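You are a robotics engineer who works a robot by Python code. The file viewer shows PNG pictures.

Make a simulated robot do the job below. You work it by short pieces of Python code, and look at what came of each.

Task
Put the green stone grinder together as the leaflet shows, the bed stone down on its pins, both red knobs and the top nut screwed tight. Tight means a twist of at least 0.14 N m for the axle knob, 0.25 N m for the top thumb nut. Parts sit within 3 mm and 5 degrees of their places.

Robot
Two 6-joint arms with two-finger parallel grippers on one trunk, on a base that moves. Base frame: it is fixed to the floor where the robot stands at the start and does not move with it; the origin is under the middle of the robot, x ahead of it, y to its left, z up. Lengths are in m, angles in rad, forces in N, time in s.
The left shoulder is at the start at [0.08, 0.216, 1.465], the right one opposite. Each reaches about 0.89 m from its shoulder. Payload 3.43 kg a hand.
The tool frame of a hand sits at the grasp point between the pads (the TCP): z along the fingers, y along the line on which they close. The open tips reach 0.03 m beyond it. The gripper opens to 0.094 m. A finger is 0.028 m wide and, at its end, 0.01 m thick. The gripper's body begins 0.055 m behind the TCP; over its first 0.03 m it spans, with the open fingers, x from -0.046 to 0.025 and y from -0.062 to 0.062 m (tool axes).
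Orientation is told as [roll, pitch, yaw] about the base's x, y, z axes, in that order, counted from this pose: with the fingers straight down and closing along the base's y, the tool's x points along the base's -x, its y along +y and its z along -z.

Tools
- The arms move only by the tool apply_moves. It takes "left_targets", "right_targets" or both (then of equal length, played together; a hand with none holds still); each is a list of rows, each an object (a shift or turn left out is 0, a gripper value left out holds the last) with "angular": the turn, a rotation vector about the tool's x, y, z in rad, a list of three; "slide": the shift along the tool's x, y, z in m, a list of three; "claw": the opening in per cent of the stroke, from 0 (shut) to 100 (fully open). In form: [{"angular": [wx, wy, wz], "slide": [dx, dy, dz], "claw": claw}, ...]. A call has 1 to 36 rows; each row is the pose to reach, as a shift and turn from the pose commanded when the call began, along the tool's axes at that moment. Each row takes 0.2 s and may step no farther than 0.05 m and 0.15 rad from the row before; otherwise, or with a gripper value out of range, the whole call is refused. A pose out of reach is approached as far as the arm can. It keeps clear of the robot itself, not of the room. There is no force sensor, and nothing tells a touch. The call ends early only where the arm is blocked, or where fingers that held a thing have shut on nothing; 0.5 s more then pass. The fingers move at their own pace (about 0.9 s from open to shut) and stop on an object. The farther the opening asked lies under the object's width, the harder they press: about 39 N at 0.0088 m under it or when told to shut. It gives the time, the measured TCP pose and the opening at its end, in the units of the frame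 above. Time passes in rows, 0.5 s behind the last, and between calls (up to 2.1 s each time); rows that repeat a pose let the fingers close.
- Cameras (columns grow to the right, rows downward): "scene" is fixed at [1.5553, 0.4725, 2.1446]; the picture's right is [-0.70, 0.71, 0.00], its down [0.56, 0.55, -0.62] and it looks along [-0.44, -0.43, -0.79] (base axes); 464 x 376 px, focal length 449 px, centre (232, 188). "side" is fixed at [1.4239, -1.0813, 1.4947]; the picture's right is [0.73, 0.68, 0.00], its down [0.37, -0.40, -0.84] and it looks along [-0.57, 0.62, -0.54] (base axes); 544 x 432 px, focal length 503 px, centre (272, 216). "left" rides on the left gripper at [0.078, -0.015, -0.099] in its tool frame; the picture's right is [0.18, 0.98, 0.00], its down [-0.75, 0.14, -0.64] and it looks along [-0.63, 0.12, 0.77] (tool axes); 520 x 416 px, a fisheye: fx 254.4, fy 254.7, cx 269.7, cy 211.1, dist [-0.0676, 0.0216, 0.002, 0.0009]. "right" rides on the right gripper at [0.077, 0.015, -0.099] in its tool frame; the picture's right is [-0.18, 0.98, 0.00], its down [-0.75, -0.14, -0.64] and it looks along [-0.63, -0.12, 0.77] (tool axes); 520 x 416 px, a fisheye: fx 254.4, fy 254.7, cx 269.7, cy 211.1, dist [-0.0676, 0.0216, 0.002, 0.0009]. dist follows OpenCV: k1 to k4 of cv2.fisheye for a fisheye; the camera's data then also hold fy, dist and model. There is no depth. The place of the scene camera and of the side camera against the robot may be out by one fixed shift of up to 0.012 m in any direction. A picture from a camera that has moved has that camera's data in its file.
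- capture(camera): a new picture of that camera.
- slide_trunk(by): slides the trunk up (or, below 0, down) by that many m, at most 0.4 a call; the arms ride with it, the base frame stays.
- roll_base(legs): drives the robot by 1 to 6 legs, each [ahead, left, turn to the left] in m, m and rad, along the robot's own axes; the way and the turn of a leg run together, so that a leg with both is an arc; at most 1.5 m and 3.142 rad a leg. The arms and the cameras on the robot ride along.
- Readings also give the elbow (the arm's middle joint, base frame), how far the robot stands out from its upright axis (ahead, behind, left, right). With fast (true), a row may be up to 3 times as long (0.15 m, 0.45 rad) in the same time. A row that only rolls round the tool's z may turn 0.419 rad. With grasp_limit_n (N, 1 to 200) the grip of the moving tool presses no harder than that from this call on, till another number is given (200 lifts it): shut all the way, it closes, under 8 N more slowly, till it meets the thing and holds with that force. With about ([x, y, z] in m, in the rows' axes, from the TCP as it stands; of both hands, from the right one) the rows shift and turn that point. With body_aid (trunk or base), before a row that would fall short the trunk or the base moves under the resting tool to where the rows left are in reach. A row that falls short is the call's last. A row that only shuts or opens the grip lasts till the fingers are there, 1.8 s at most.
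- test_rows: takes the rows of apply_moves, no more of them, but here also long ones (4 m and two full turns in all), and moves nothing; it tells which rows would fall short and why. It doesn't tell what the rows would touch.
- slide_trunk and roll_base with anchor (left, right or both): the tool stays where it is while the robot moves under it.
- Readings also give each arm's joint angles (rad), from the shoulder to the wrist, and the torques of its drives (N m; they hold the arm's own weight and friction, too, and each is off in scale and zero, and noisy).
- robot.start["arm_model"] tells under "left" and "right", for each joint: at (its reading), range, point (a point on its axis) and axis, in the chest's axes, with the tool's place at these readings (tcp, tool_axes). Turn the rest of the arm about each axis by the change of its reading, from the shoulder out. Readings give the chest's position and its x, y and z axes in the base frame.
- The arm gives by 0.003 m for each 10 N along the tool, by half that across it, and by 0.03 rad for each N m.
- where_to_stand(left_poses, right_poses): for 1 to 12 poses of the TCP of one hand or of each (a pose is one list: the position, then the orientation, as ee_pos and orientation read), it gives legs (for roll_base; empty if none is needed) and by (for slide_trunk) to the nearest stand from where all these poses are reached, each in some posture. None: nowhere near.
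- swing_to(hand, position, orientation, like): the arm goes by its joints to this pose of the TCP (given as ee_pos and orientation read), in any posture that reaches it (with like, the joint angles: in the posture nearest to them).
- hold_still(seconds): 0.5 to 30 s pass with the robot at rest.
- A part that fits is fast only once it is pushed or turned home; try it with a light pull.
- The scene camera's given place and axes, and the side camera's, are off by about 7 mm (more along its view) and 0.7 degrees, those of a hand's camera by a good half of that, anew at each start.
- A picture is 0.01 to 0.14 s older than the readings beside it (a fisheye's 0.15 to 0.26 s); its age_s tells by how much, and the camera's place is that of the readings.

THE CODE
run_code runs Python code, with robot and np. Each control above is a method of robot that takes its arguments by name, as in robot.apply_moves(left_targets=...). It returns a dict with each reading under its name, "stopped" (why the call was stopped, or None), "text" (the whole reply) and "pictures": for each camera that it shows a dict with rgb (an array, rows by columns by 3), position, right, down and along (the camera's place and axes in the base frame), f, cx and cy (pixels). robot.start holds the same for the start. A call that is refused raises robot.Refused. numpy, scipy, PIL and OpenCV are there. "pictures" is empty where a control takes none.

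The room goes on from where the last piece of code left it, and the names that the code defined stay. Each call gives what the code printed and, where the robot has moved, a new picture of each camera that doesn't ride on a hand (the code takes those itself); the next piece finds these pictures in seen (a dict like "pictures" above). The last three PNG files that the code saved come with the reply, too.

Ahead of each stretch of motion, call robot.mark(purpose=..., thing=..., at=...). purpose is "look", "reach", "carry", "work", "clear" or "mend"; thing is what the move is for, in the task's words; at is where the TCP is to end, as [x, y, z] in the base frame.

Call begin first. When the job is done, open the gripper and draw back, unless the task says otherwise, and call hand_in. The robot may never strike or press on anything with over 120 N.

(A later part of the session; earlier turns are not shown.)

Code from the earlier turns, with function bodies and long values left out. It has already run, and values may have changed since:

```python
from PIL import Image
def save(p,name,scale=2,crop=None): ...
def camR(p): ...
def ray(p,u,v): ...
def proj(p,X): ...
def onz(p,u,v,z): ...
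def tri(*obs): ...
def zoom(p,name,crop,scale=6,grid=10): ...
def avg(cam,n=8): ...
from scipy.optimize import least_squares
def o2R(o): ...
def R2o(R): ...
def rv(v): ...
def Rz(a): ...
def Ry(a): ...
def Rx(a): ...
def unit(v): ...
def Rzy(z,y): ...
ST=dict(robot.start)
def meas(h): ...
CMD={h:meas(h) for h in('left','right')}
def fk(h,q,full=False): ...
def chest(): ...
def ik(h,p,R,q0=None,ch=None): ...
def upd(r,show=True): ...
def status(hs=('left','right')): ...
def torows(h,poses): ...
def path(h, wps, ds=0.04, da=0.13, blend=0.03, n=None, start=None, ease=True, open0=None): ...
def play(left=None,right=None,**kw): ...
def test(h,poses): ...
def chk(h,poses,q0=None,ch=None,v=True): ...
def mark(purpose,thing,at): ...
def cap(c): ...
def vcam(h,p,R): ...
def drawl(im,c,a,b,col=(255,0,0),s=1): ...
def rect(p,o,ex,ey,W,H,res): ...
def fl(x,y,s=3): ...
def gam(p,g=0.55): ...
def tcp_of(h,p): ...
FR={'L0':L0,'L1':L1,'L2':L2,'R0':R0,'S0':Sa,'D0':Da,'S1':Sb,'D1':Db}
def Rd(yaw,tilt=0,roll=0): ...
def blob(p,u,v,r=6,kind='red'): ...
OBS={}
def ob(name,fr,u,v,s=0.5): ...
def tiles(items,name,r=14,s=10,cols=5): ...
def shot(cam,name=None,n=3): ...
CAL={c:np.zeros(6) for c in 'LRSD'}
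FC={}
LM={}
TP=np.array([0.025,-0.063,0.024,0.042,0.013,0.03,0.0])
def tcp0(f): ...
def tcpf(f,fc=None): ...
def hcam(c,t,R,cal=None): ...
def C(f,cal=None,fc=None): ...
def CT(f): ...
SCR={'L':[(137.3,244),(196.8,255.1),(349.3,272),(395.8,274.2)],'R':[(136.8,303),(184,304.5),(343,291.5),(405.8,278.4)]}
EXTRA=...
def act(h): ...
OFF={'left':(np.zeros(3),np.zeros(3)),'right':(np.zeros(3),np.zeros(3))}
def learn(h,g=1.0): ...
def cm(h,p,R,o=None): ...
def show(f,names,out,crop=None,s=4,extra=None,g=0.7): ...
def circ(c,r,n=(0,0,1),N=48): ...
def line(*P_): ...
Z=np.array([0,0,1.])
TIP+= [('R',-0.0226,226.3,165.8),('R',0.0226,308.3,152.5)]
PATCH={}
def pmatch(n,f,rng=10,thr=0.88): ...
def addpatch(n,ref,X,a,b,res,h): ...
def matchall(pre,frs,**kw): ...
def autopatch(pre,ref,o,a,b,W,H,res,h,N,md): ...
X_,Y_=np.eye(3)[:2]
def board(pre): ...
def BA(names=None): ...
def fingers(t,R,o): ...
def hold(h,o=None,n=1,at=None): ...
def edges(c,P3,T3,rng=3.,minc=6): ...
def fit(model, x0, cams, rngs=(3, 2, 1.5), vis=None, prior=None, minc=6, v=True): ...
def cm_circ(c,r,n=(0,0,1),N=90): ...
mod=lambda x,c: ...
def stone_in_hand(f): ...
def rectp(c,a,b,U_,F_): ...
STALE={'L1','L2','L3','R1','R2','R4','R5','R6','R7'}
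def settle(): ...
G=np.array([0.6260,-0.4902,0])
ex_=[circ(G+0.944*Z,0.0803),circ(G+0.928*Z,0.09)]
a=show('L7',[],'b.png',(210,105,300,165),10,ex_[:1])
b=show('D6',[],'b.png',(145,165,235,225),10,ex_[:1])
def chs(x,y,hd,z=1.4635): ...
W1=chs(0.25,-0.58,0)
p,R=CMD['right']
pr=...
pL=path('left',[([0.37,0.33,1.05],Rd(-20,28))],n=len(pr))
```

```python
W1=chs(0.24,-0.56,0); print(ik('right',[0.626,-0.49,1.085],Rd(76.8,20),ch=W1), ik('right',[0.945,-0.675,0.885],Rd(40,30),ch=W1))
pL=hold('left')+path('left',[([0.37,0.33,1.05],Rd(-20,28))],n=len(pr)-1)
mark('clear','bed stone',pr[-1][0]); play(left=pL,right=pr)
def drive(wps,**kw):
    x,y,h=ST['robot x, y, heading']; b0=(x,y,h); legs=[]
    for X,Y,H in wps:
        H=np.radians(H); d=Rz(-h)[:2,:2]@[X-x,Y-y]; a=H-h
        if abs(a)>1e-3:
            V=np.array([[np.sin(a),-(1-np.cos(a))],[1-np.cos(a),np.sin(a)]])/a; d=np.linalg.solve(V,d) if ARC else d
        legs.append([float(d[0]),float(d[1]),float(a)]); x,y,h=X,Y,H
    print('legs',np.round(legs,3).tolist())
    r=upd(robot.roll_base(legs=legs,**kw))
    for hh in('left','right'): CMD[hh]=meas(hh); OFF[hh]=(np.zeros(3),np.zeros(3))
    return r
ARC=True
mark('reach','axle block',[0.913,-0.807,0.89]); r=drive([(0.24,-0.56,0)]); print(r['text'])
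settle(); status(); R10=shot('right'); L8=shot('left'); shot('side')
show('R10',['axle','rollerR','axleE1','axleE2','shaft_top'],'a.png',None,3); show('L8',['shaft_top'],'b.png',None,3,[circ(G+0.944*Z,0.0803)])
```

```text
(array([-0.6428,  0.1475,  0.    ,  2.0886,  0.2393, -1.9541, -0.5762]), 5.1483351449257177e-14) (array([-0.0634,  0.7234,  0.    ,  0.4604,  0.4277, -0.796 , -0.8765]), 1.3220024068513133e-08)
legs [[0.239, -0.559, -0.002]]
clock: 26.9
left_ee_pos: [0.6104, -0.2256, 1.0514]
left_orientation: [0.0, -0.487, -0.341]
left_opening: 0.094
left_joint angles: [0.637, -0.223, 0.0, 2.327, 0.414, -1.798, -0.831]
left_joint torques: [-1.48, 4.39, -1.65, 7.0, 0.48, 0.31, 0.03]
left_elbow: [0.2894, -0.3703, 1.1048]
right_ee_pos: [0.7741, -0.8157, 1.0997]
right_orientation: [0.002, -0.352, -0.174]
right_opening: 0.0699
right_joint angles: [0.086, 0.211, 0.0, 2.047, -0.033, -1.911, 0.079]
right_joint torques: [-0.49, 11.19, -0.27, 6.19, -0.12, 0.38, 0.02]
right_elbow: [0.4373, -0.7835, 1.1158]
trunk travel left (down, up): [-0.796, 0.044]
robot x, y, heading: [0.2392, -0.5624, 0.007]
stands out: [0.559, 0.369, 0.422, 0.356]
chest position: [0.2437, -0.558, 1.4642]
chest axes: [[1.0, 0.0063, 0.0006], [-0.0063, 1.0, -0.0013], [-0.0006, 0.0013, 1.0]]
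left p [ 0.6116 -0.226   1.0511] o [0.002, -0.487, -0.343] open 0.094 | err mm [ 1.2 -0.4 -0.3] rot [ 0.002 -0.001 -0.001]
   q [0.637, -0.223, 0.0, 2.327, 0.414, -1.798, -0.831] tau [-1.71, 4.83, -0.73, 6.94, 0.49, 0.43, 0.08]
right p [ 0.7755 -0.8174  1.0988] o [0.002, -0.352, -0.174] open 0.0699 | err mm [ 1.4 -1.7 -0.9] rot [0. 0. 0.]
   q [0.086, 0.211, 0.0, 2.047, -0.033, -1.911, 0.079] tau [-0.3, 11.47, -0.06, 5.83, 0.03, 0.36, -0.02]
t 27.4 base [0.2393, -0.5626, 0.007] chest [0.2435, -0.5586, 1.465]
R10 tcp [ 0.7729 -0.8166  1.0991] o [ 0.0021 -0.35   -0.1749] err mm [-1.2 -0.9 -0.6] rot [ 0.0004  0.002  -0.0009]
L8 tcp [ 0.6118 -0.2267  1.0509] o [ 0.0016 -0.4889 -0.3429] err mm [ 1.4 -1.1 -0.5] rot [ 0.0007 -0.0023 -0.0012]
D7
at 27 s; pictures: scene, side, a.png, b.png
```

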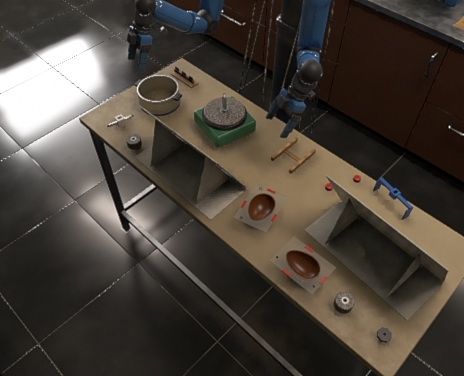

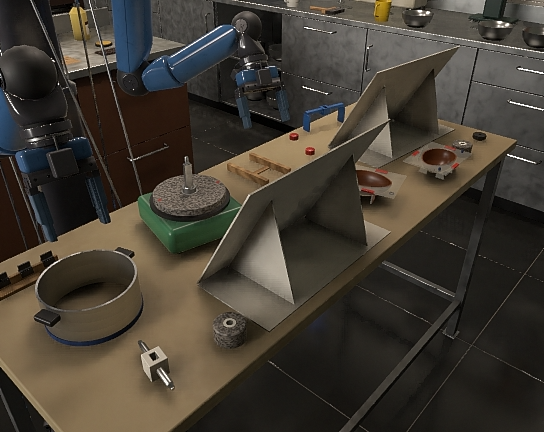

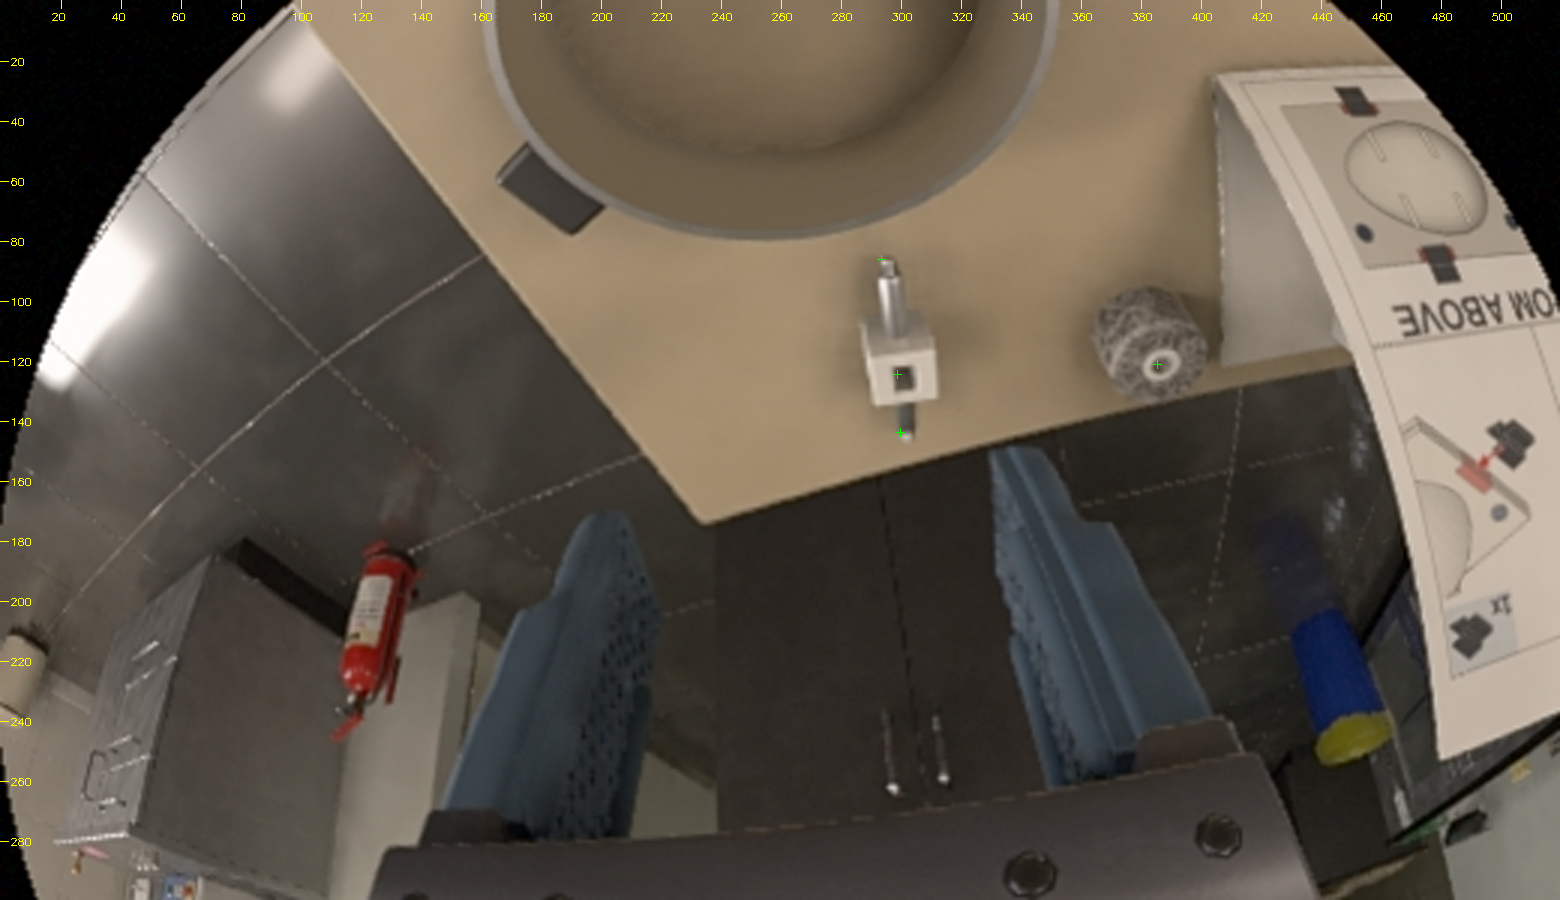

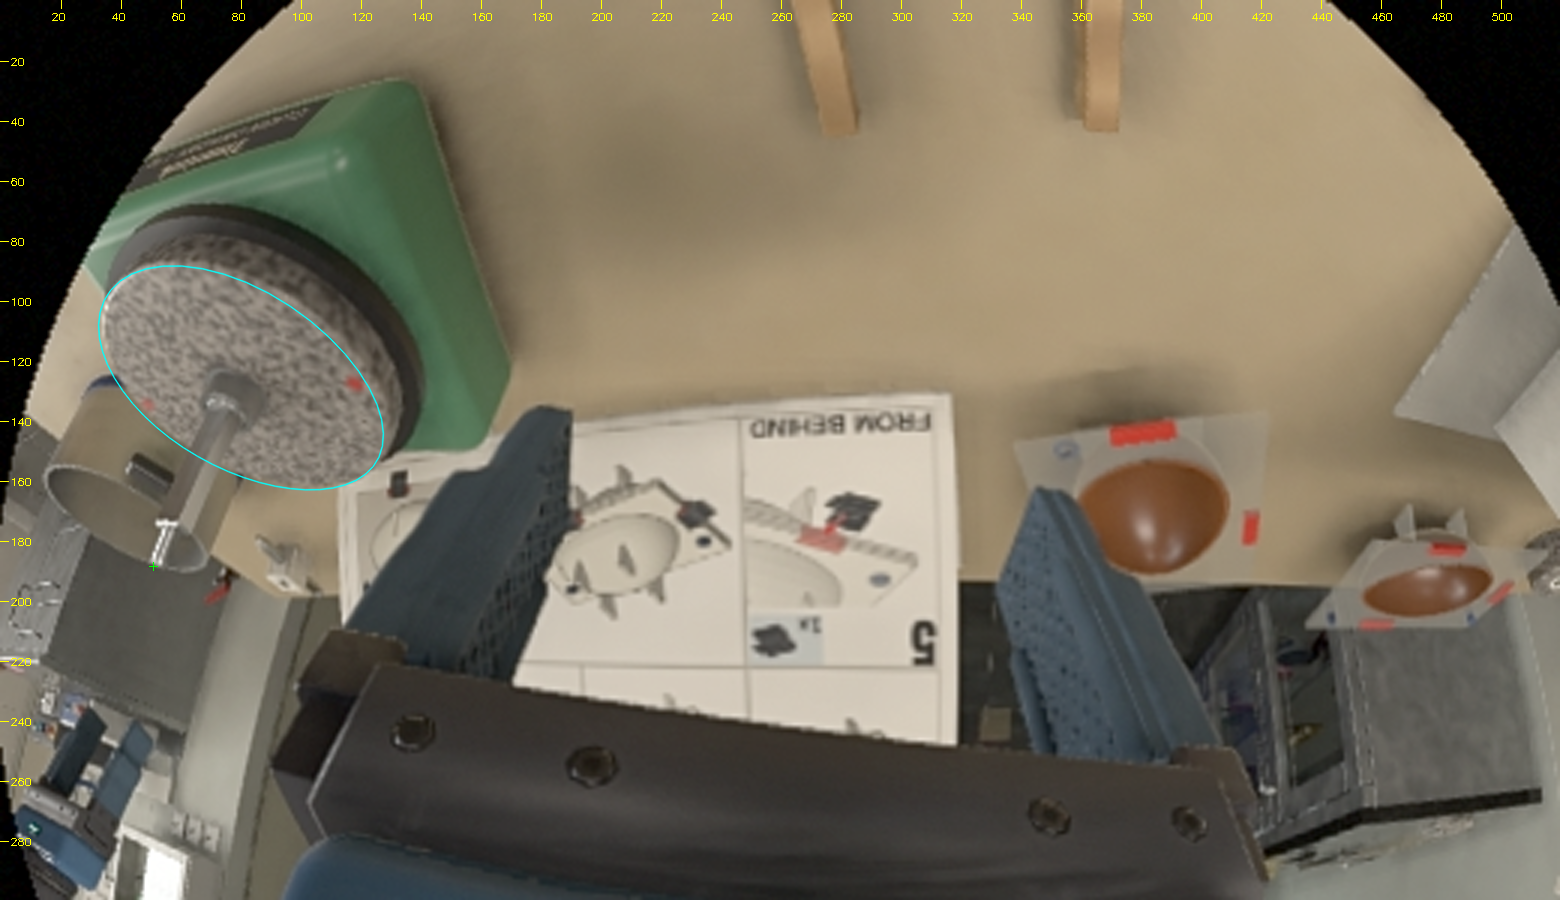

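```python
def BA(show_=None):
    obs=dict(OBS); from collections import Counter
    cnt=Counter(k[0] for k in obs); names=sorted(n for n in cnt if cnt[n]>1); ni={n:i for i,n in enumerate(names)}
    frs=sorted({k[1] for k in obs if k[0] in ni}); hf=[f for f in frs if f[0] in 'LR']
    for n in names:
        if n not in LM: LM[n]=tri(*[(C(k[1]),*o[:2]) for k,o in obs.items() if k[0]==n])[0]
    byf={f:(np.array([ni[k[0]] for k in obs if k[1]==f and k[0] in ni]),np.array([o for k,o in obs.items() if k[1]==f and k[0] in ni])) for f in frs}
    x0=np.r_[np.concatenate([CAL[c] for c in 'LRSD']),TP,np.concatenate([FC.get(f,np.zeros(6)) for f in hf]),np.concatenate([LM[n] for n in names])]
    nf=31+6*len(hf)
    def un(x): return {c:x[6*i:6*i+6] for i,c in enumerate('LRSD')},x[24:31],{f:x[31+6*i:37+6*i] for i,f in enumerate(hf)},x[nf:].reshape(-1,3)
    def rf(x,f,dX=0):
        cal,tp,fc,X=un(x); i,o=byf[f]; return ((proj(C(f,cal,fc),X[i]+dX)-o[:,:2])/o[:,2:]).ravel()
    def rt(x):
        cal,tp,fc,X=un(x); r=[]
        for c in 'LR':
            q=hcam(c,np.zeros(3),np.eye(3),cal)
            r.append((proj(q,np.array([[tp[0],y,tp[1]] for y in(-tp[3],-tp[2],tp[2],tp[3])]))-SCR[c]).ravel()/0.5)
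            T=[t for t in TIP if t[0]==c]; r.append((proj(q,np.array([[tp[4],t[1]+np.sign(t[1])*tp[6],tp[5]] for t in T]))-[t[2:] for t in T]).ravel()/0.5)
            r.append(cal[c]/[.003,.003,.004,.006,.006,.006])
        for c in 'SD': r.append(cal[c]/[.008,.008,.012,.012,.012,.012])
        r.append((tp-[0.025,-0.063,0.024,0.042,0.0135,0.03,0.0005])/[.004,.01,.01,.01,.0007,.0007,.0005])
        return np.concatenate(r)
    sig=np.concatenate([[.003]*3+[.008]*3 if f in STALE else [.0006]*3+[.0012]*3 for f in hf])
    def rx(x):
        lm=dict(zip(names,x[nf:].reshape(-1,3))); return np.concatenate([np.atleast_1d(g(lm)) for g in EXTRA])
    def res(x): return np.concatenate([rf(x,f) for f in frs]+[rt(x),x[31:nf]/sig,rx(x)])
    def nj(fun,x,cols):
        r0=fun(x); J=np.zeros((len(r0),len(x)))
        for c in cols:
            y=x.copy(); y[c]+=1e-6; J[:,c]=(fun(y)-r0)/1e-6
        return J,r0
    def jac(x):
        Js=[]
        for f in frs:
            k='LRSD'.index(f[0]); cols=list(range(6*k,6*k+6))+(list(range(31+6*hf.index(f),37+6*hf.index(f))) if f in hf else [])
            J,r0=nj(lambda y:rf(y,f),x,cols); i=np.repeat(byf[f][0],2)
            for a in range(3): J[np.arange(len(r0)),nf+3*i+a]=(rf(x,f,np.eye(3)[a]*1e-6)-r0)/1e-6
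            Js.append(J)
        Js.append(nj(rt,x,range(31))[0]); J=np.zeros((nf-31,len(x))); J[:,31:nf]=np.diag(1/sig); Js.append(J)
        Js.append(nj(rx,x,[nf+3*ni[n]+a for n in names if n not in PATCH for a in range(3)])[0])
        return np.vstack(Js)
    s=least_squares(res,x0,jac=jac,loss='soft_l1',f_scale=2,x_scale=0.001,max_nfev=20)
    cal,tp,fc,X=un(s.x); CAL.update(cal); TP[:]=tp; FC.update(fc); LM.update(dict(zip(names,X)))
    sd=np.sqrt(np.diag(np.linalg.pinv(s.jac.T@s.jac))); print('cost',round(s.cost,1),'n',len(s.fun)-len(x0))
    for i,c in enumerate('LR'): print(c,(CAL[c]*1000).round(1),'+-',(sd[6*i:6*i+6]*1000).round(1))
    for f in frs:
        for i,e in zip(byf[f][0],rf(s.x,f).reshape(-1,2)):
            if np.linalg.norm(e)>3:
                print('  big',names[i],f,e.round(1))
                if names[i] in PATCH and np.linalg.norm(e)>4: OBS.pop((names[i],f))
    for n in (show_ or []): print(n,LM[n],(un(sd)[3][ni[n]]*1000).round(1))
Sg=shot('scene')
for n,s in(('gA',-1),('gB',1)):
    X=G+0.9445*Z+s*0.072*(Rz(np.radians(-13.1))@Y_)
    for f,r in(('R9',9),('L8',4),('D7',3),('S4',2)):
        u0=proj(C(f),X)[0]; b=blob(FR[f],*u0,r); print(n,f,np.round(b-u0,1)); ob(n,f,*b,0.35)
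EXTRA+=[lambda m:(m['gA'][2]-m['gB'][2])/0.0003, lambda m:(np.linalg.norm(m['gA']-m['gB'])-np.linalg.norm(m['dotA']-m['dotB']))/0.0001]
autopatch('egp','L8',*board('eg'),0.42,0.3,0.0006,22,12,0.035); autopatch('egp','R10',*board('eg'),0.44,0.3,0.0008,16,8,0.03)
matchall('egp',['L0','L1','L2','L3','L4','L5','L6','L7','L8','R0','R1','R2','R3','R4','R5','R6','R8','R9','R10'],rng=12); matchall('lfp',['L4','L7'])
ob('dotB','L4',*blob(FR['L4'],281,62.3,4),0.3)
tiles([('R10',300.5,125.3,'axle'),('R10',386,121.2,'roller'),('R10',479.7,252.5,'eg_tr'),('R10',403.5,24.5,'eg_br'),('L8',316.5,130.7,'eg_bl'),('L8',51.8,186.5,'top'),('R8',273.8,262,'top'),('R6',272.5,243.5,'top')],'a.png',cols=4)
```

```text
S4
gA R9 [ 0.4 -0.1]
gA L8 [ 1.4 -0.5]
gA D7 [0.2 0.2]
gA S4 [ 0.2 -0.1]
gB R9 [ 0.9 -0.6]
gB L8 [ 1.6 -0.7]
gB D7 [ 0.  -0.1]
gB S4 [ 0.2 -0.1]
egp L8 12
egp R10 8
egp L0 21; egp L1 30; egp L2 21; egp L3 16; egp L4 26; egp L5 26; egp L6 27; egp L7 26; egp L8 7; egp R0 0; egp R1 11; egp R2 14; egp R3 14; egp R4 2; egp R5 17; egp R6 16; egp R8 14; egp R9 11; egp R10 3; 
lfp L4 6; lfp L7 6;
at 27 s; pictures: a.png
```

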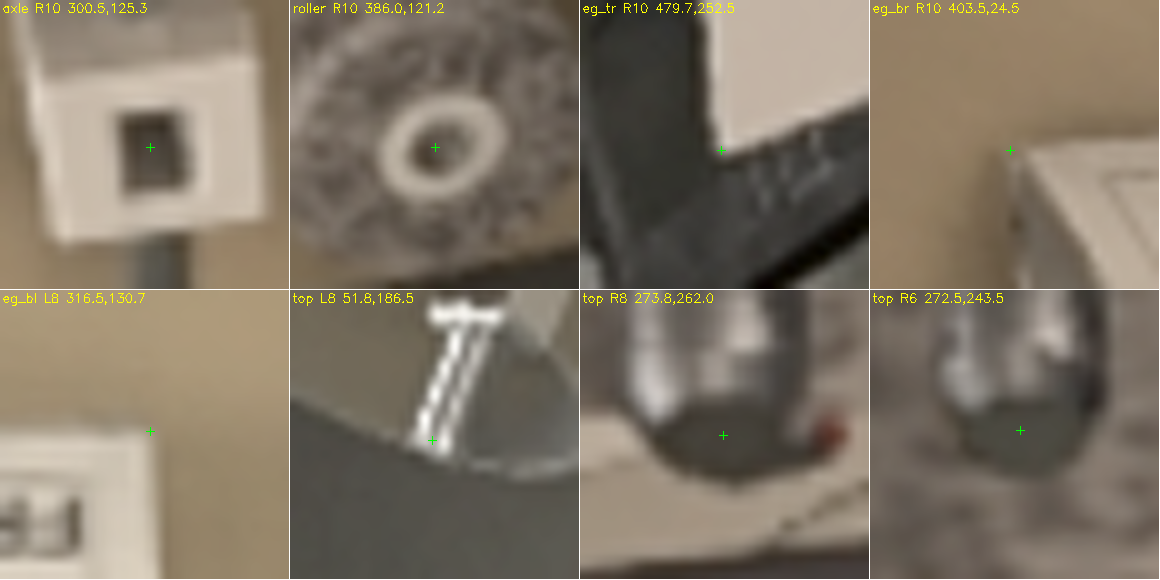

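```python
ob('axle','R10',300.8,125.8,0.3); ob('rollerR','R10',386.7,121.1,0.3); ob('eg_tr','R10',479.5,253.1,0.5); ob('eg_br','R10',404.8,24.3,0.7); ob('eg_bl','L8',316.6,130.6,0.5)
ob('shaft_top','L8',51.5,187.6,0.6); ob('shaft_top','R8',274,262.5,0.5); ob('shaft_top','R6',272.6,244.2,0.5)
EXTRA.append(lambda m:((m['gA']+m['gB'])/2-m['shaft_top'])[:2]/0.0006)
BA(['gA','gB','shaft_top','pinA','axle','rollerR','eg_br','eg_tr','dotA'])
print({f:(d*1000).round(1).tolist() for f,d in FC.items() if f not in STALE})
A=LM['axle']; Ra=Rd(-10.6,20); tg=np.array([A[0],A[1],0.895])
pr=path('right',[(tg-0.065*Ra[:,2],Ra,0.06)]); chk('right',pr)
play(right=pr); settle(); status('right'); R11=shot('right')
show('R11',['axle','rollerR','axleE1','axleE2'],'a.png',(160,20,480,260),5)
```

```text
cost 53.5 n 850
L [ 2.3  5.4 -5.  -0.4  1.2  0.7] +- [0.2 0.6 0.6 1.  1.1 1. ]
R [-2.  -3.5  0.4 -3.3  6.6 -2.4] +- [0.2 0.6 0.6 1.8 1.4 1. ]
gA [ 0.6103 -0.5597  0.944 ] [0.7 0.5 0.8]
gB [ 0.6422 -0.4195  0.9439] [0.6 0.4 0.8]
shaft_top [ 0.6258 -0.4897  1.0279] [0.7 0.5 0.8]
pinA [ 0.6146 -0.5407  0.9337] [0.9 0.8 0.9]
axle [ 0.9147 -0.806   0.886 ] [1.2 0.8 1.3]
rollerR [ 0.9467 -0.6722  0.8844] [1.2 0.9 1.2]
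eg_br [ 0.7968 -0.6227  0.8557] [1.3 1.2 1.7]
eg_tr [ 0.9477 -0.619   1.1154] [1.9 1.3 1. ]
dotA [ 0.5922 -0.2463  0.8863] [0.5 0.4 0.7]
{'L0': [-0.2, 0.4, 0.4, -0.2, 0.1, -0.5], 'R0': [-0.1, 0.1, 0.0, 0.2, 0.0, 0.3], 'L5': [0.1, -0.2, 0.0, -0.4, -0.3, 0.6], 'R3': [0.5, 0.1, 0.2, -0.3, -0.1, -0.0], 'L6': [0.2, -0.4, 0.1, -0.1, -0.0, 0.5], 'L4': [0.4, 0.1, -0.0, 0.1, -0.6, 0.7], 'L7': [-0.3, 0.4, -0.6, 0.3, 0.8, -0.5], 'L8': [-0.4, -0.7, 0.5, -0.9, -0.2, -0.6], 'R10': [-0.1, -0.2, -0.3, -0.4, 0.1, -0.1], 'R8': [-0.6, 0.5, -0.1, 0.7, -0.8, 0.5], 'R9': [0.8, -0.0, -0.3, -0.4, 0.5, -0.4]}
right 6 maxerr 0.0 qmin [ 0.04  0.22  0.    1.27 -0.05 -1.85  0.09] qmax [ 0.08  0.41  0.    1.99 -0.03 -1.34  0.16] qend [ 0.04  0.41  0.    1.27 -0.05 -1.34  0.16] maxstep 0.18
right p [ 0.8927 -0.8016  0.9548] o [0.002, -0.348, -0.187] open 0.0595 | err mm [-0.2  0.3 -1.3] rot [ 0.002  0.001 -0.001]
   q [0.035, 0.414, 0.0, 1.276, -0.052, -1.344, 0.161] tau [-0.24, 15.12, -0.03, 6.92, -0.05, 0.34, 0.0]
t 29.7 base [0.2393, -0.5625, 0.007] chest [0.2438, -0.5586, 1.465]
R11 tcp [ 0.8907 -0.8024  0.9547] o [ 0.0019 -0.3468 -0.1883] err mm [-2.2 -0.4 -1.4] rot [ 0.0022  0.0019 -0.0026]
at 30 s; pictures: scene, side, a.png
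```

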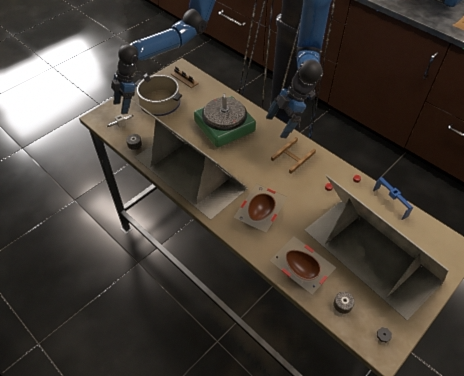

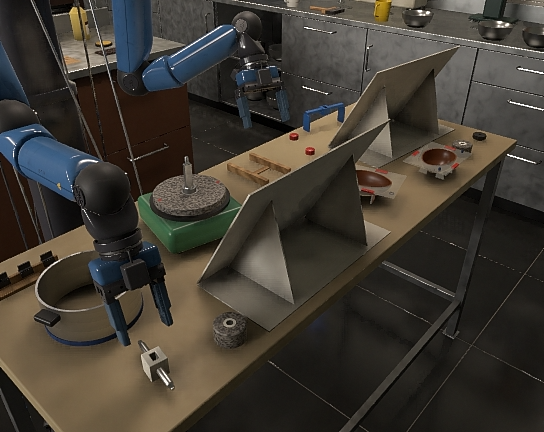

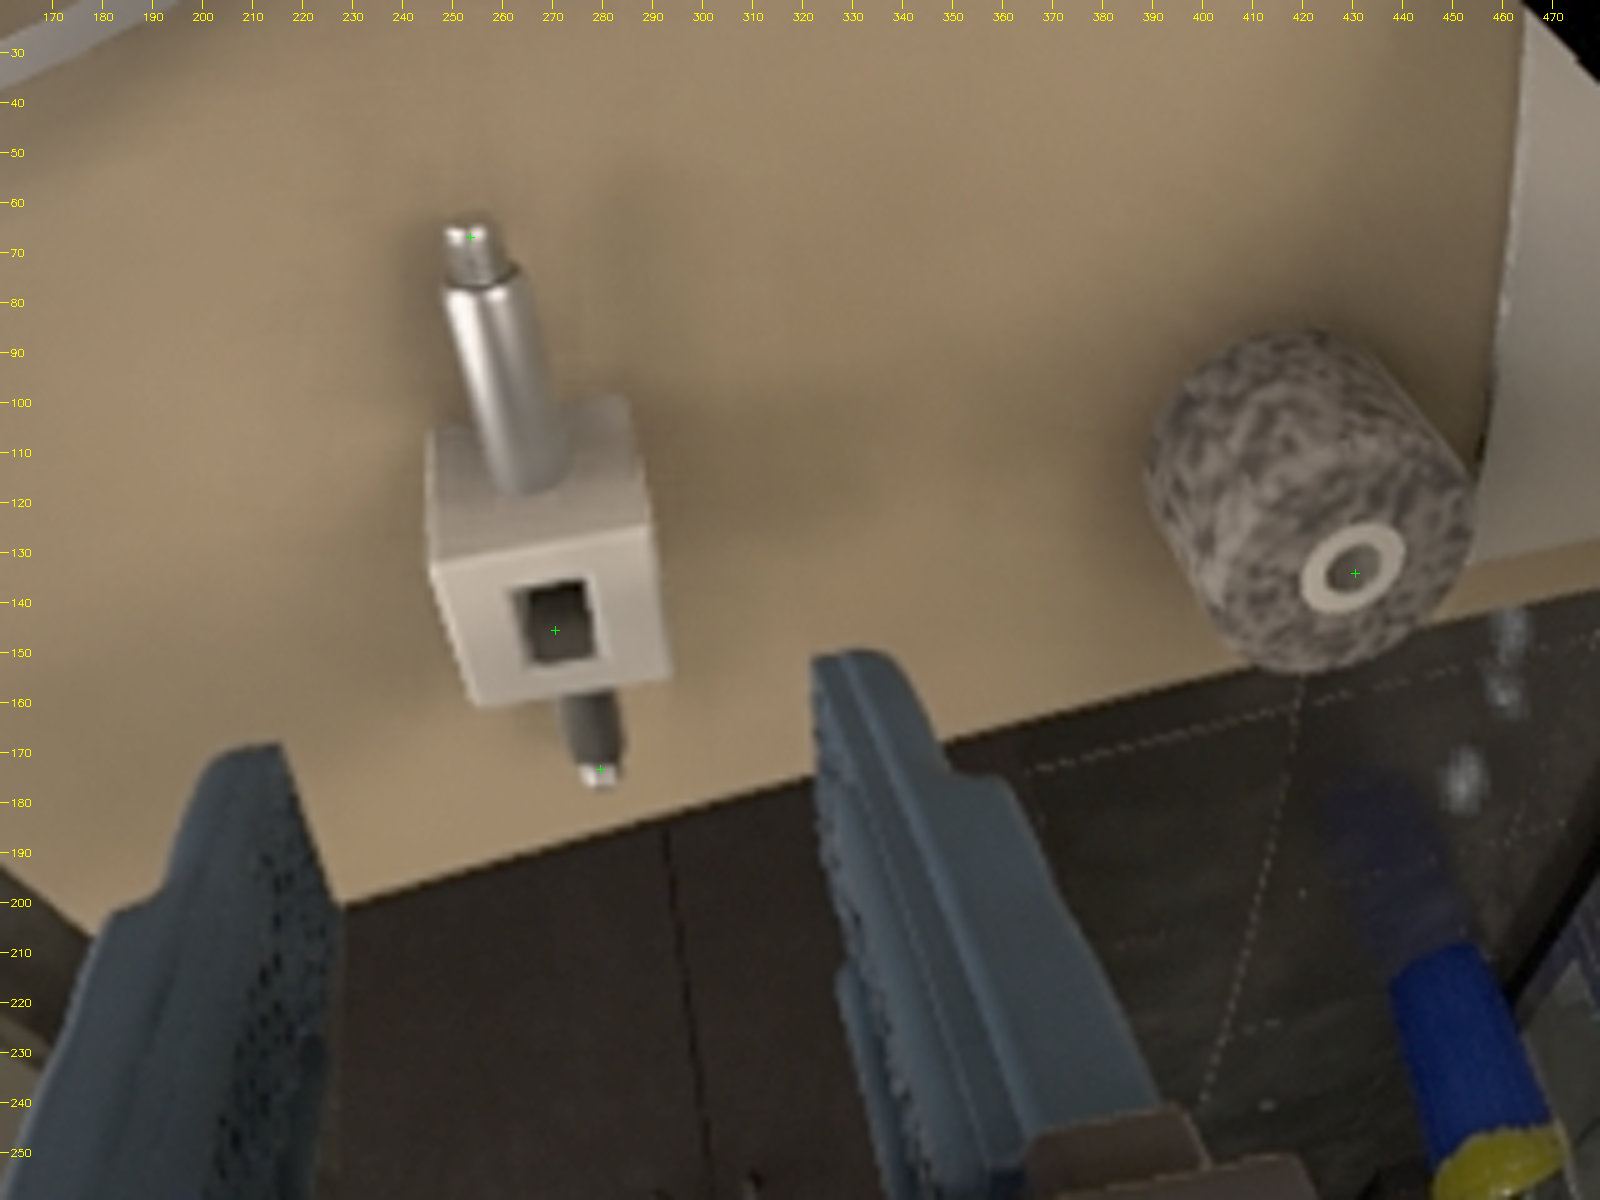

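```python
ob('axle','R11',270.2,144.3,0.4); ob('rollerR','R11',430,133.1,0.3); matchall('egp',['R11']); BA(['axle','rollerR'])
def seg(a,b,N=12,m=0.12): s=np.linspace(m,1-m,N)[:,None]; return a+(b-a)*s,np.tile(unit(b-a),(N,1))
def cat(*L_): return np.vstack([l[0] for l in L_]),np.vstack([l[1] for l in L_])
def cm_rect(c,a,b,U_,F_,N=10):
    Q=[c+i*a/2*U_+j*b/2*F_ for i,j in[(1,1),(1,-1),(-1,-1),(-1,1),(1,1)]]; return cat(*[seg(p,q,N) for p,q in zip(Q[:-1],Q[1:])])
def cm_cyl(c,a,b,r,N=10):
    ax=unit(b-a); d=np.array(c['position'])-a; d=d-ax*(d@ax); D=np.linalg.norm(d); e=d/D; s=np.cross(ax,e); k=r/D
    return cat(*[seg(a+r*(k*e+g*np.sqrt(1-k*k)*s),b+r*(k*e+g*np.sqrt(1-k*k)*s),N) for g in(1,-1)])
def mblock(x,c):
    a=Rz(x[3])@X_; b=Rz(x[3])@Y_; o=x[:3]
    return cat(cm_rect(o,x[4],x[5],a,b),cm_rect(o,x[6],x[7],a,b,6),cm_cyl(c,o-x[8]*Z-0.018*a,o-x[8]*Z-0.046*a,x[9]),cm_cyl(c,o-x[8]*Z+0.036*a,o-x[8]*Z+0.048*a,x[9],5))
xb=fit(mblock,np.r_[LM['axle'],np.radians(-10.8),0.034,0.032,0.017,0.011,0.016,0.006],[C('R11'),C('R10'),C('D7')],rngs=(2.5,1.5,1))
print(np.degrees(xb[3]))
def axlelines(o,a,up=Z):
    b=np.cross(up,a); L_=[rectp(o,xb[4],xb[5],a,b),rectp(o-0.032*up,xb[4],xb[5],a,b),rectp(o,xb[6],xb[7],a,b)]
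    for s in(-1,1): L_+=[circ(o-0.016*up+s*0.05*a,0.006,a),circ(o-0.016*up+s*0.06*a,0.004,a)]
    return L_
ex_=axlelines(xb[:3],Rz(xb[3])@X_)
def mroll(x,c): return cat(cm_circ(x[:3],x[3],N=60),cm_circ(x[:3],x[4],N=24),cm_circ(x[:3],x[5],N=30),cm_cyl(c,x[:3],x[:3]-0.03*Z,x[3]))
xr=fit(mroll,np.r_[LM['rollerR'],0.0275,0.0062,0.011],[C('R11'),C('R10'),C('D7')],rngs=(2,1.5,1))
ex_+=[circ(xr[:3],xr[3]),circ(xr[:3]-0.031*Z,xr[3])]
a=show('R11',[],'a.png',(230,50,310,190),7,ex_); b=show('D7',[],'a.png',(125,300,255,398),10,ex_); Image.fromarray(np.hstack([a,b])).save('a.png')
xd=fit(lambda x,c:cat(cm_circ(x[:3],x[3]),cm_circ(x[:3],x[4])),[0.714,-0.80,0.925,0.086,0.083],[C('R10'),C('D7'),C('R8'),C('R9'),C('L8')],rngs=(3,2,1.2))
a=show('R10',[],'b.png',(150,0,370,140),5,[circ(xd[:3],xd[3]),circ(xd[:3],xd[4])]); b=show('D7',[],'b.png',(20,230,160,370),5,[circ(xd[:3],xd[3]),circ([*xd[:2],0.853],xd[3])]); Image.fromarray(np.hstack([a,b])).save('b.png')
```

```text
egp R11 0; 
cost 54.2 n 854
L [ 2.4  5.5 -4.9 -0.   1.2  0.8] +- [0.2 0.6 0.6 0.9 1.1 1. ]
R [-2.  -3.4  0.5 -2.6  6.5 -2.2] +- [0.2 0.6 0.6 1.7 1.3 1. ]
axle [ 0.9146 -0.806   0.8853] [1.  0.6 1.1]
rollerR [ 0.9466 -0.6722  0.8837] [1.  0.7 1.1]
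fit [ 0.9149 -0.8058  0.8849 -0.1667  0.0321  0.0316  0.0167  0.0107  0.0196
  0.0046] [(84, 0.21), (93, 0.2), (76, 0.11)]
-9.551861667004701
fit [ 0.947  -0.672   0.8838  0.027   0.0059  0.011 ] [(110, 0.1), (102, 0.15), (117, 0.14)]
fit [ 0.7161 -0.7975  0.9281  0.0854  0.0819] [(82, 0.18), (127, 0.15), (99, 0.55), (91, 0.54), (148, 0.37)]
at 30 s; pictures: a.png, b.png
```

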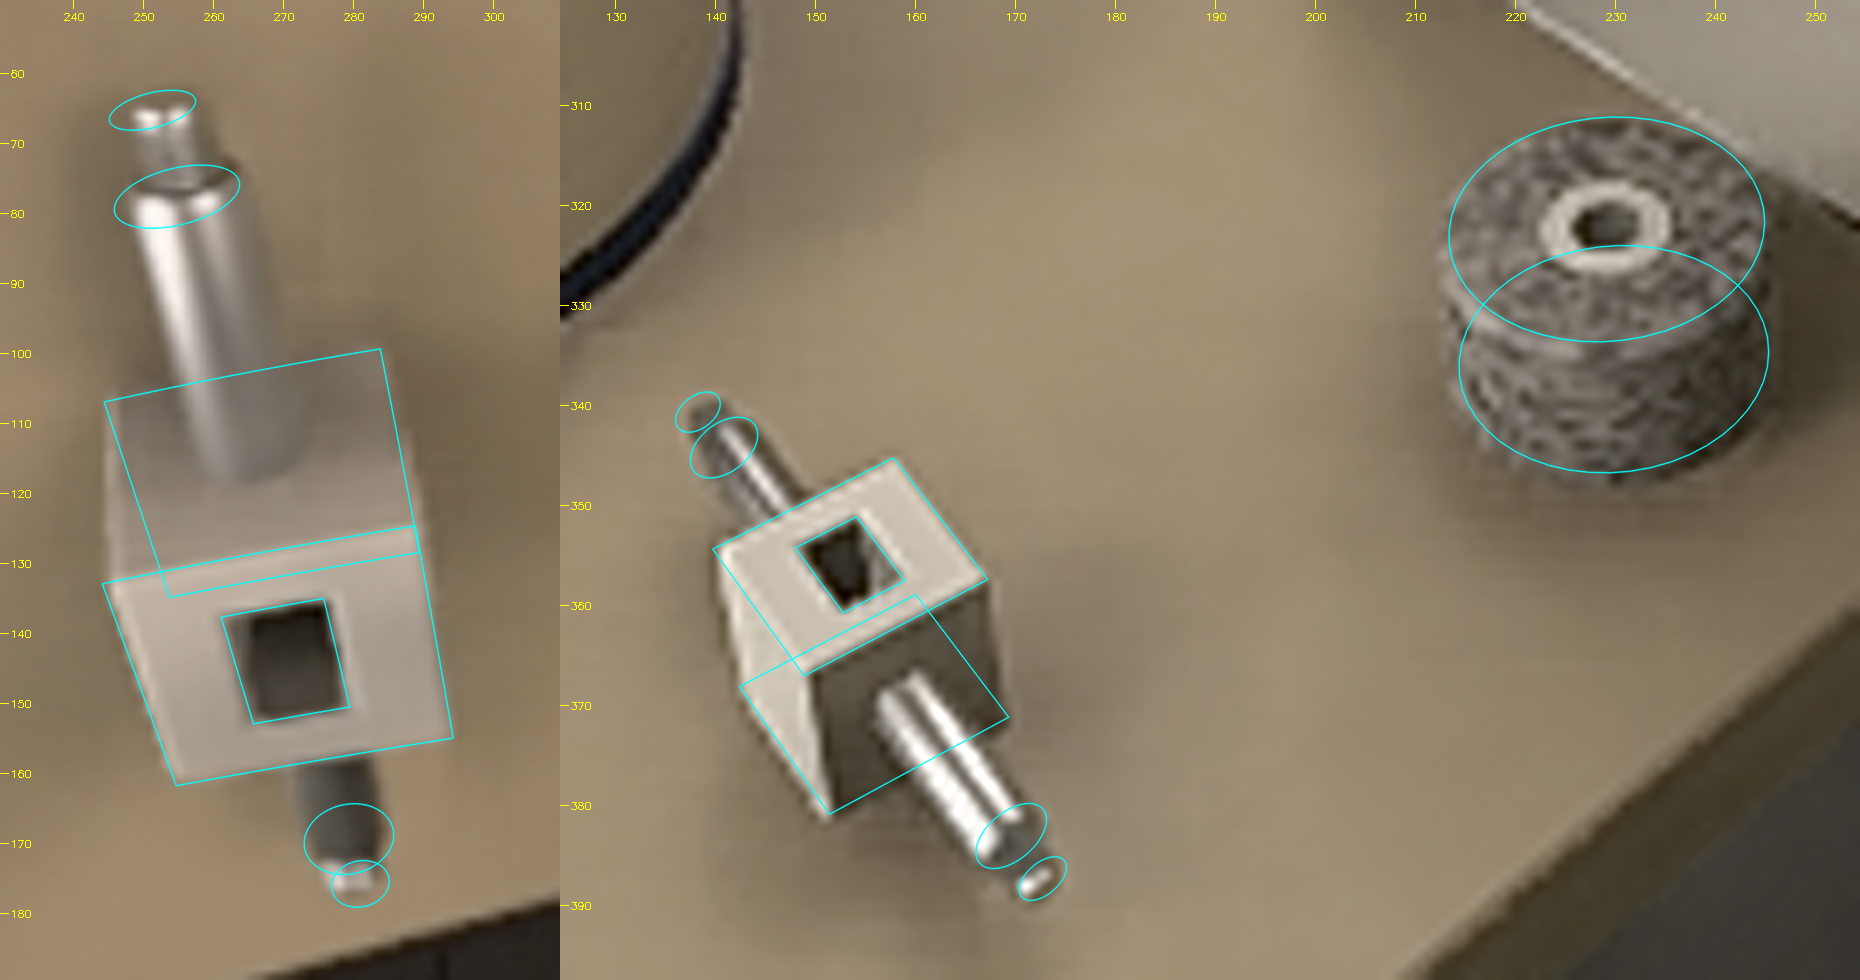

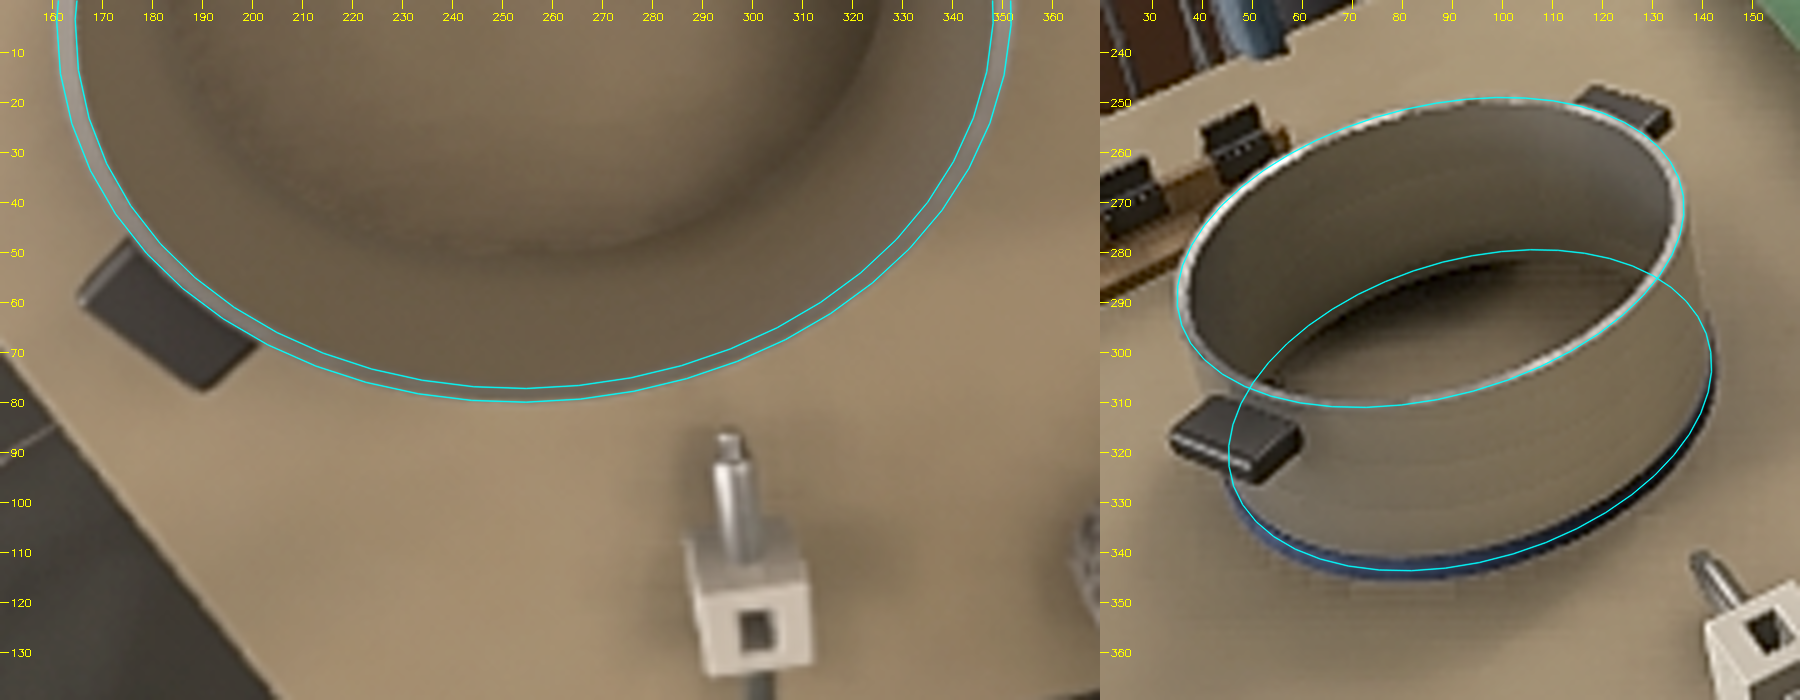

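```python
learn('right',0.7); ZT=0.853
Ra=Rd(-10.6,20); tg=np.array([0.9149,-0.8056,0.872])-0.02*Ra[:,2]
pr=path('right',[cm('right',tg,Ra,0.046)],ds=0.028); pr+=hold('right',0.0,at=pr[-1])
play(right=pr); settle(); status('right'); R12=shot('right'); shot('side')
xb[4]=xb[5]=0.030; xb[6]=0.016; xb[7]=0.0105
ex_=axlelines(xb[:3],Rz(np.radians(-10.6))@X_)
a=show('R12',[],'a.png',(210,70,330,250),6,ex_); b=show('R12',[],'a.png',(210,70,330,250),6); Image.fromarray(np.hstack([a,b])).save('a.png')
```

```text
off right [-0.7  0.  -0.6] [ 0.0016  0.0008 -0.0014]
right p [ 0.9085 -0.8063  0.8915] o [0.002, -0.346, -0.187] open 0.0352 | err mm [-0.3 -1.9  0.1] rot [ 0.004  0.003 -0.003]
   q [0.042, 0.499, 0.0, 0.935, -0.056, -1.091, 0.168] tau [-0.36, 17.36, -0.03, 6.93, -0.09, 0.48, 0.03]
t 32.3 base [0.2393, -0.5625, 0.007] chest [0.2439, -0.5587, 1.465]
R12 tcp [ 0.9068 -0.8076  0.8919] o [ 0.0024 -0.3459 -0.1881] err mm [-2.1 -3.2  0.5] rot [ 0.0044  0.0035 -0.0036]
D8
at 32 s; pictures: scene, side, a.png
```

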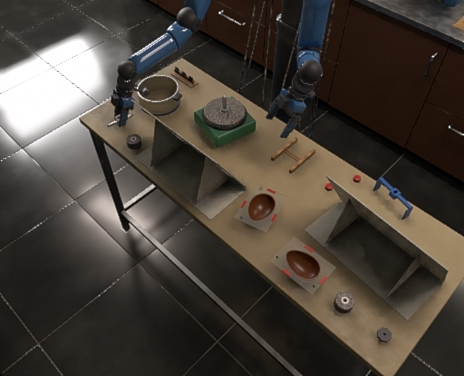

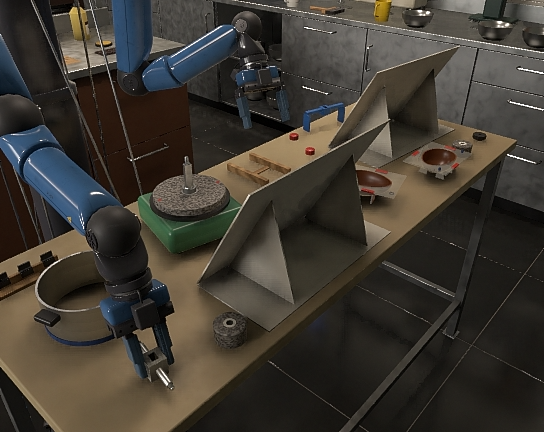

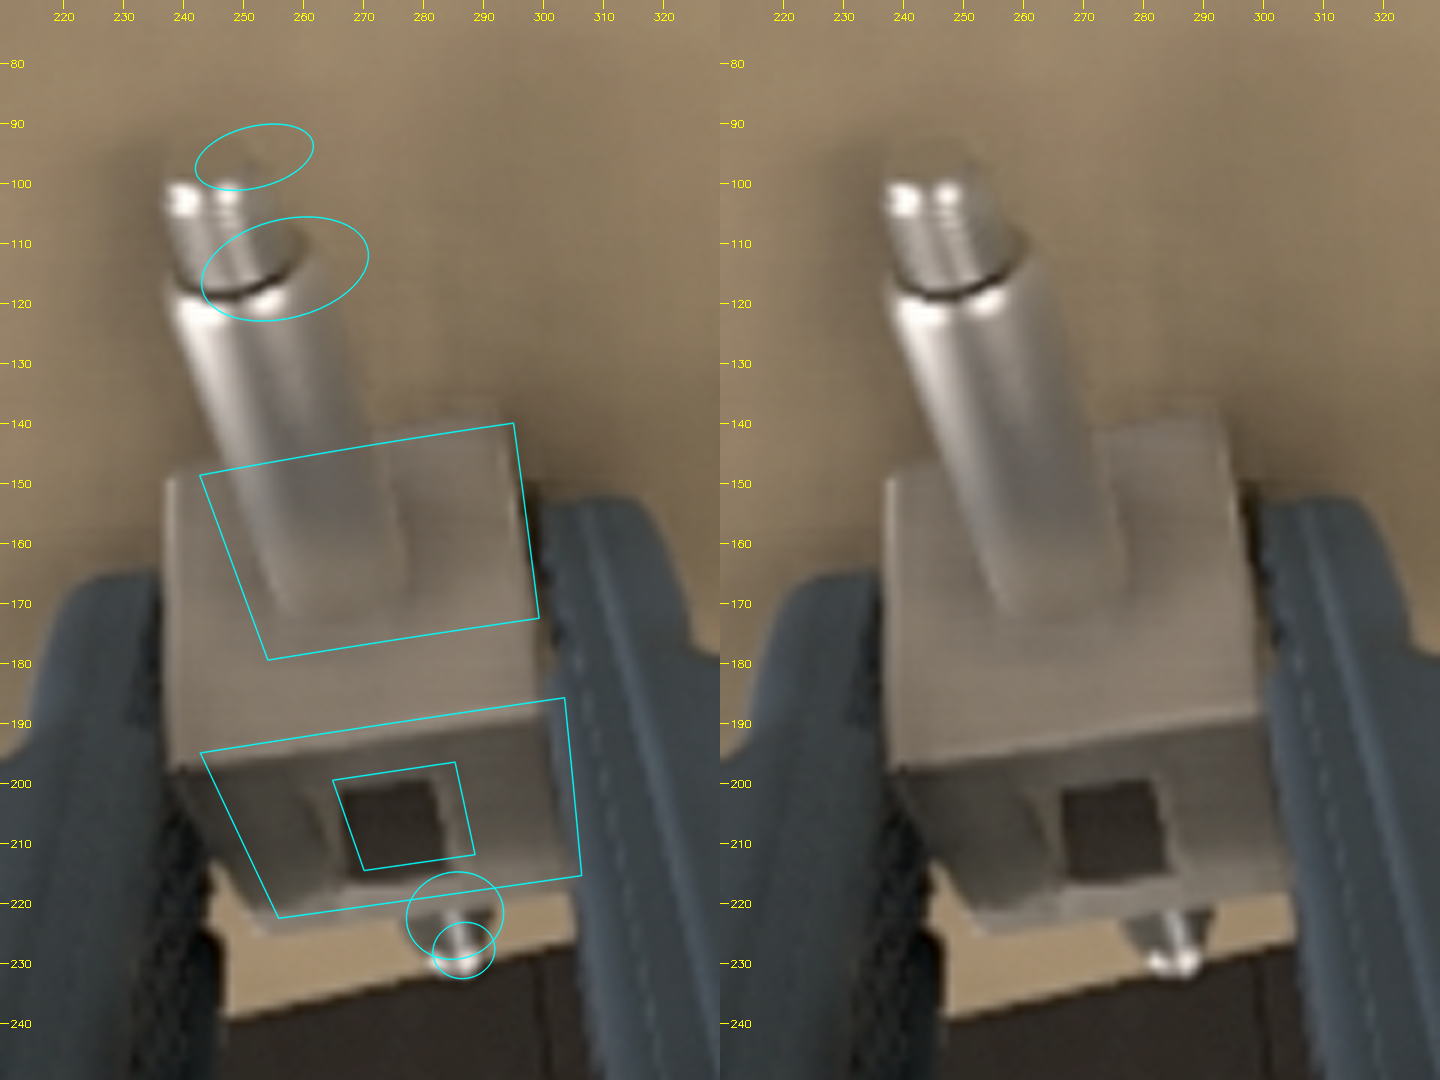

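```python
settle(); status('right'); R13=shot('right'); shot('side')
a=show('R13',[],'a.png',(200,80,340,260),6,g=0.5); b=show('D9',[],'a.png',(115,310,195,400),12); Image.fromarray(np.hstack([a,b])).save('a.png')
```

```text
right p [ 0.9081 -0.8057  0.8912] o [0.002, -0.348, -0.187] open 0.0352 | err mm [-0.7 -1.3 -0.2] rot [ 0.004  0.002 -0.003]
   q [0.04, 0.497, 0.0, 0.935, -0.058, -1.091, 0.169] tau [-0.41, 16.14, -0.08, 6.65, 0.03, 0.26, 0.04]
t 32.8 base [0.2393, -0.5625, 0.007] chest [0.2437, -0.5587, 1.465]
R13 tcp [ 0.9074 -0.8056  0.8906] o [ 0.0009 -0.3451 -0.1854] err mm [-1.5 -1.3 -0.9] rot [ 0.0032  0.0046 -0.0014]
D9
at 33 s; pictures: scene, side, a.png
```

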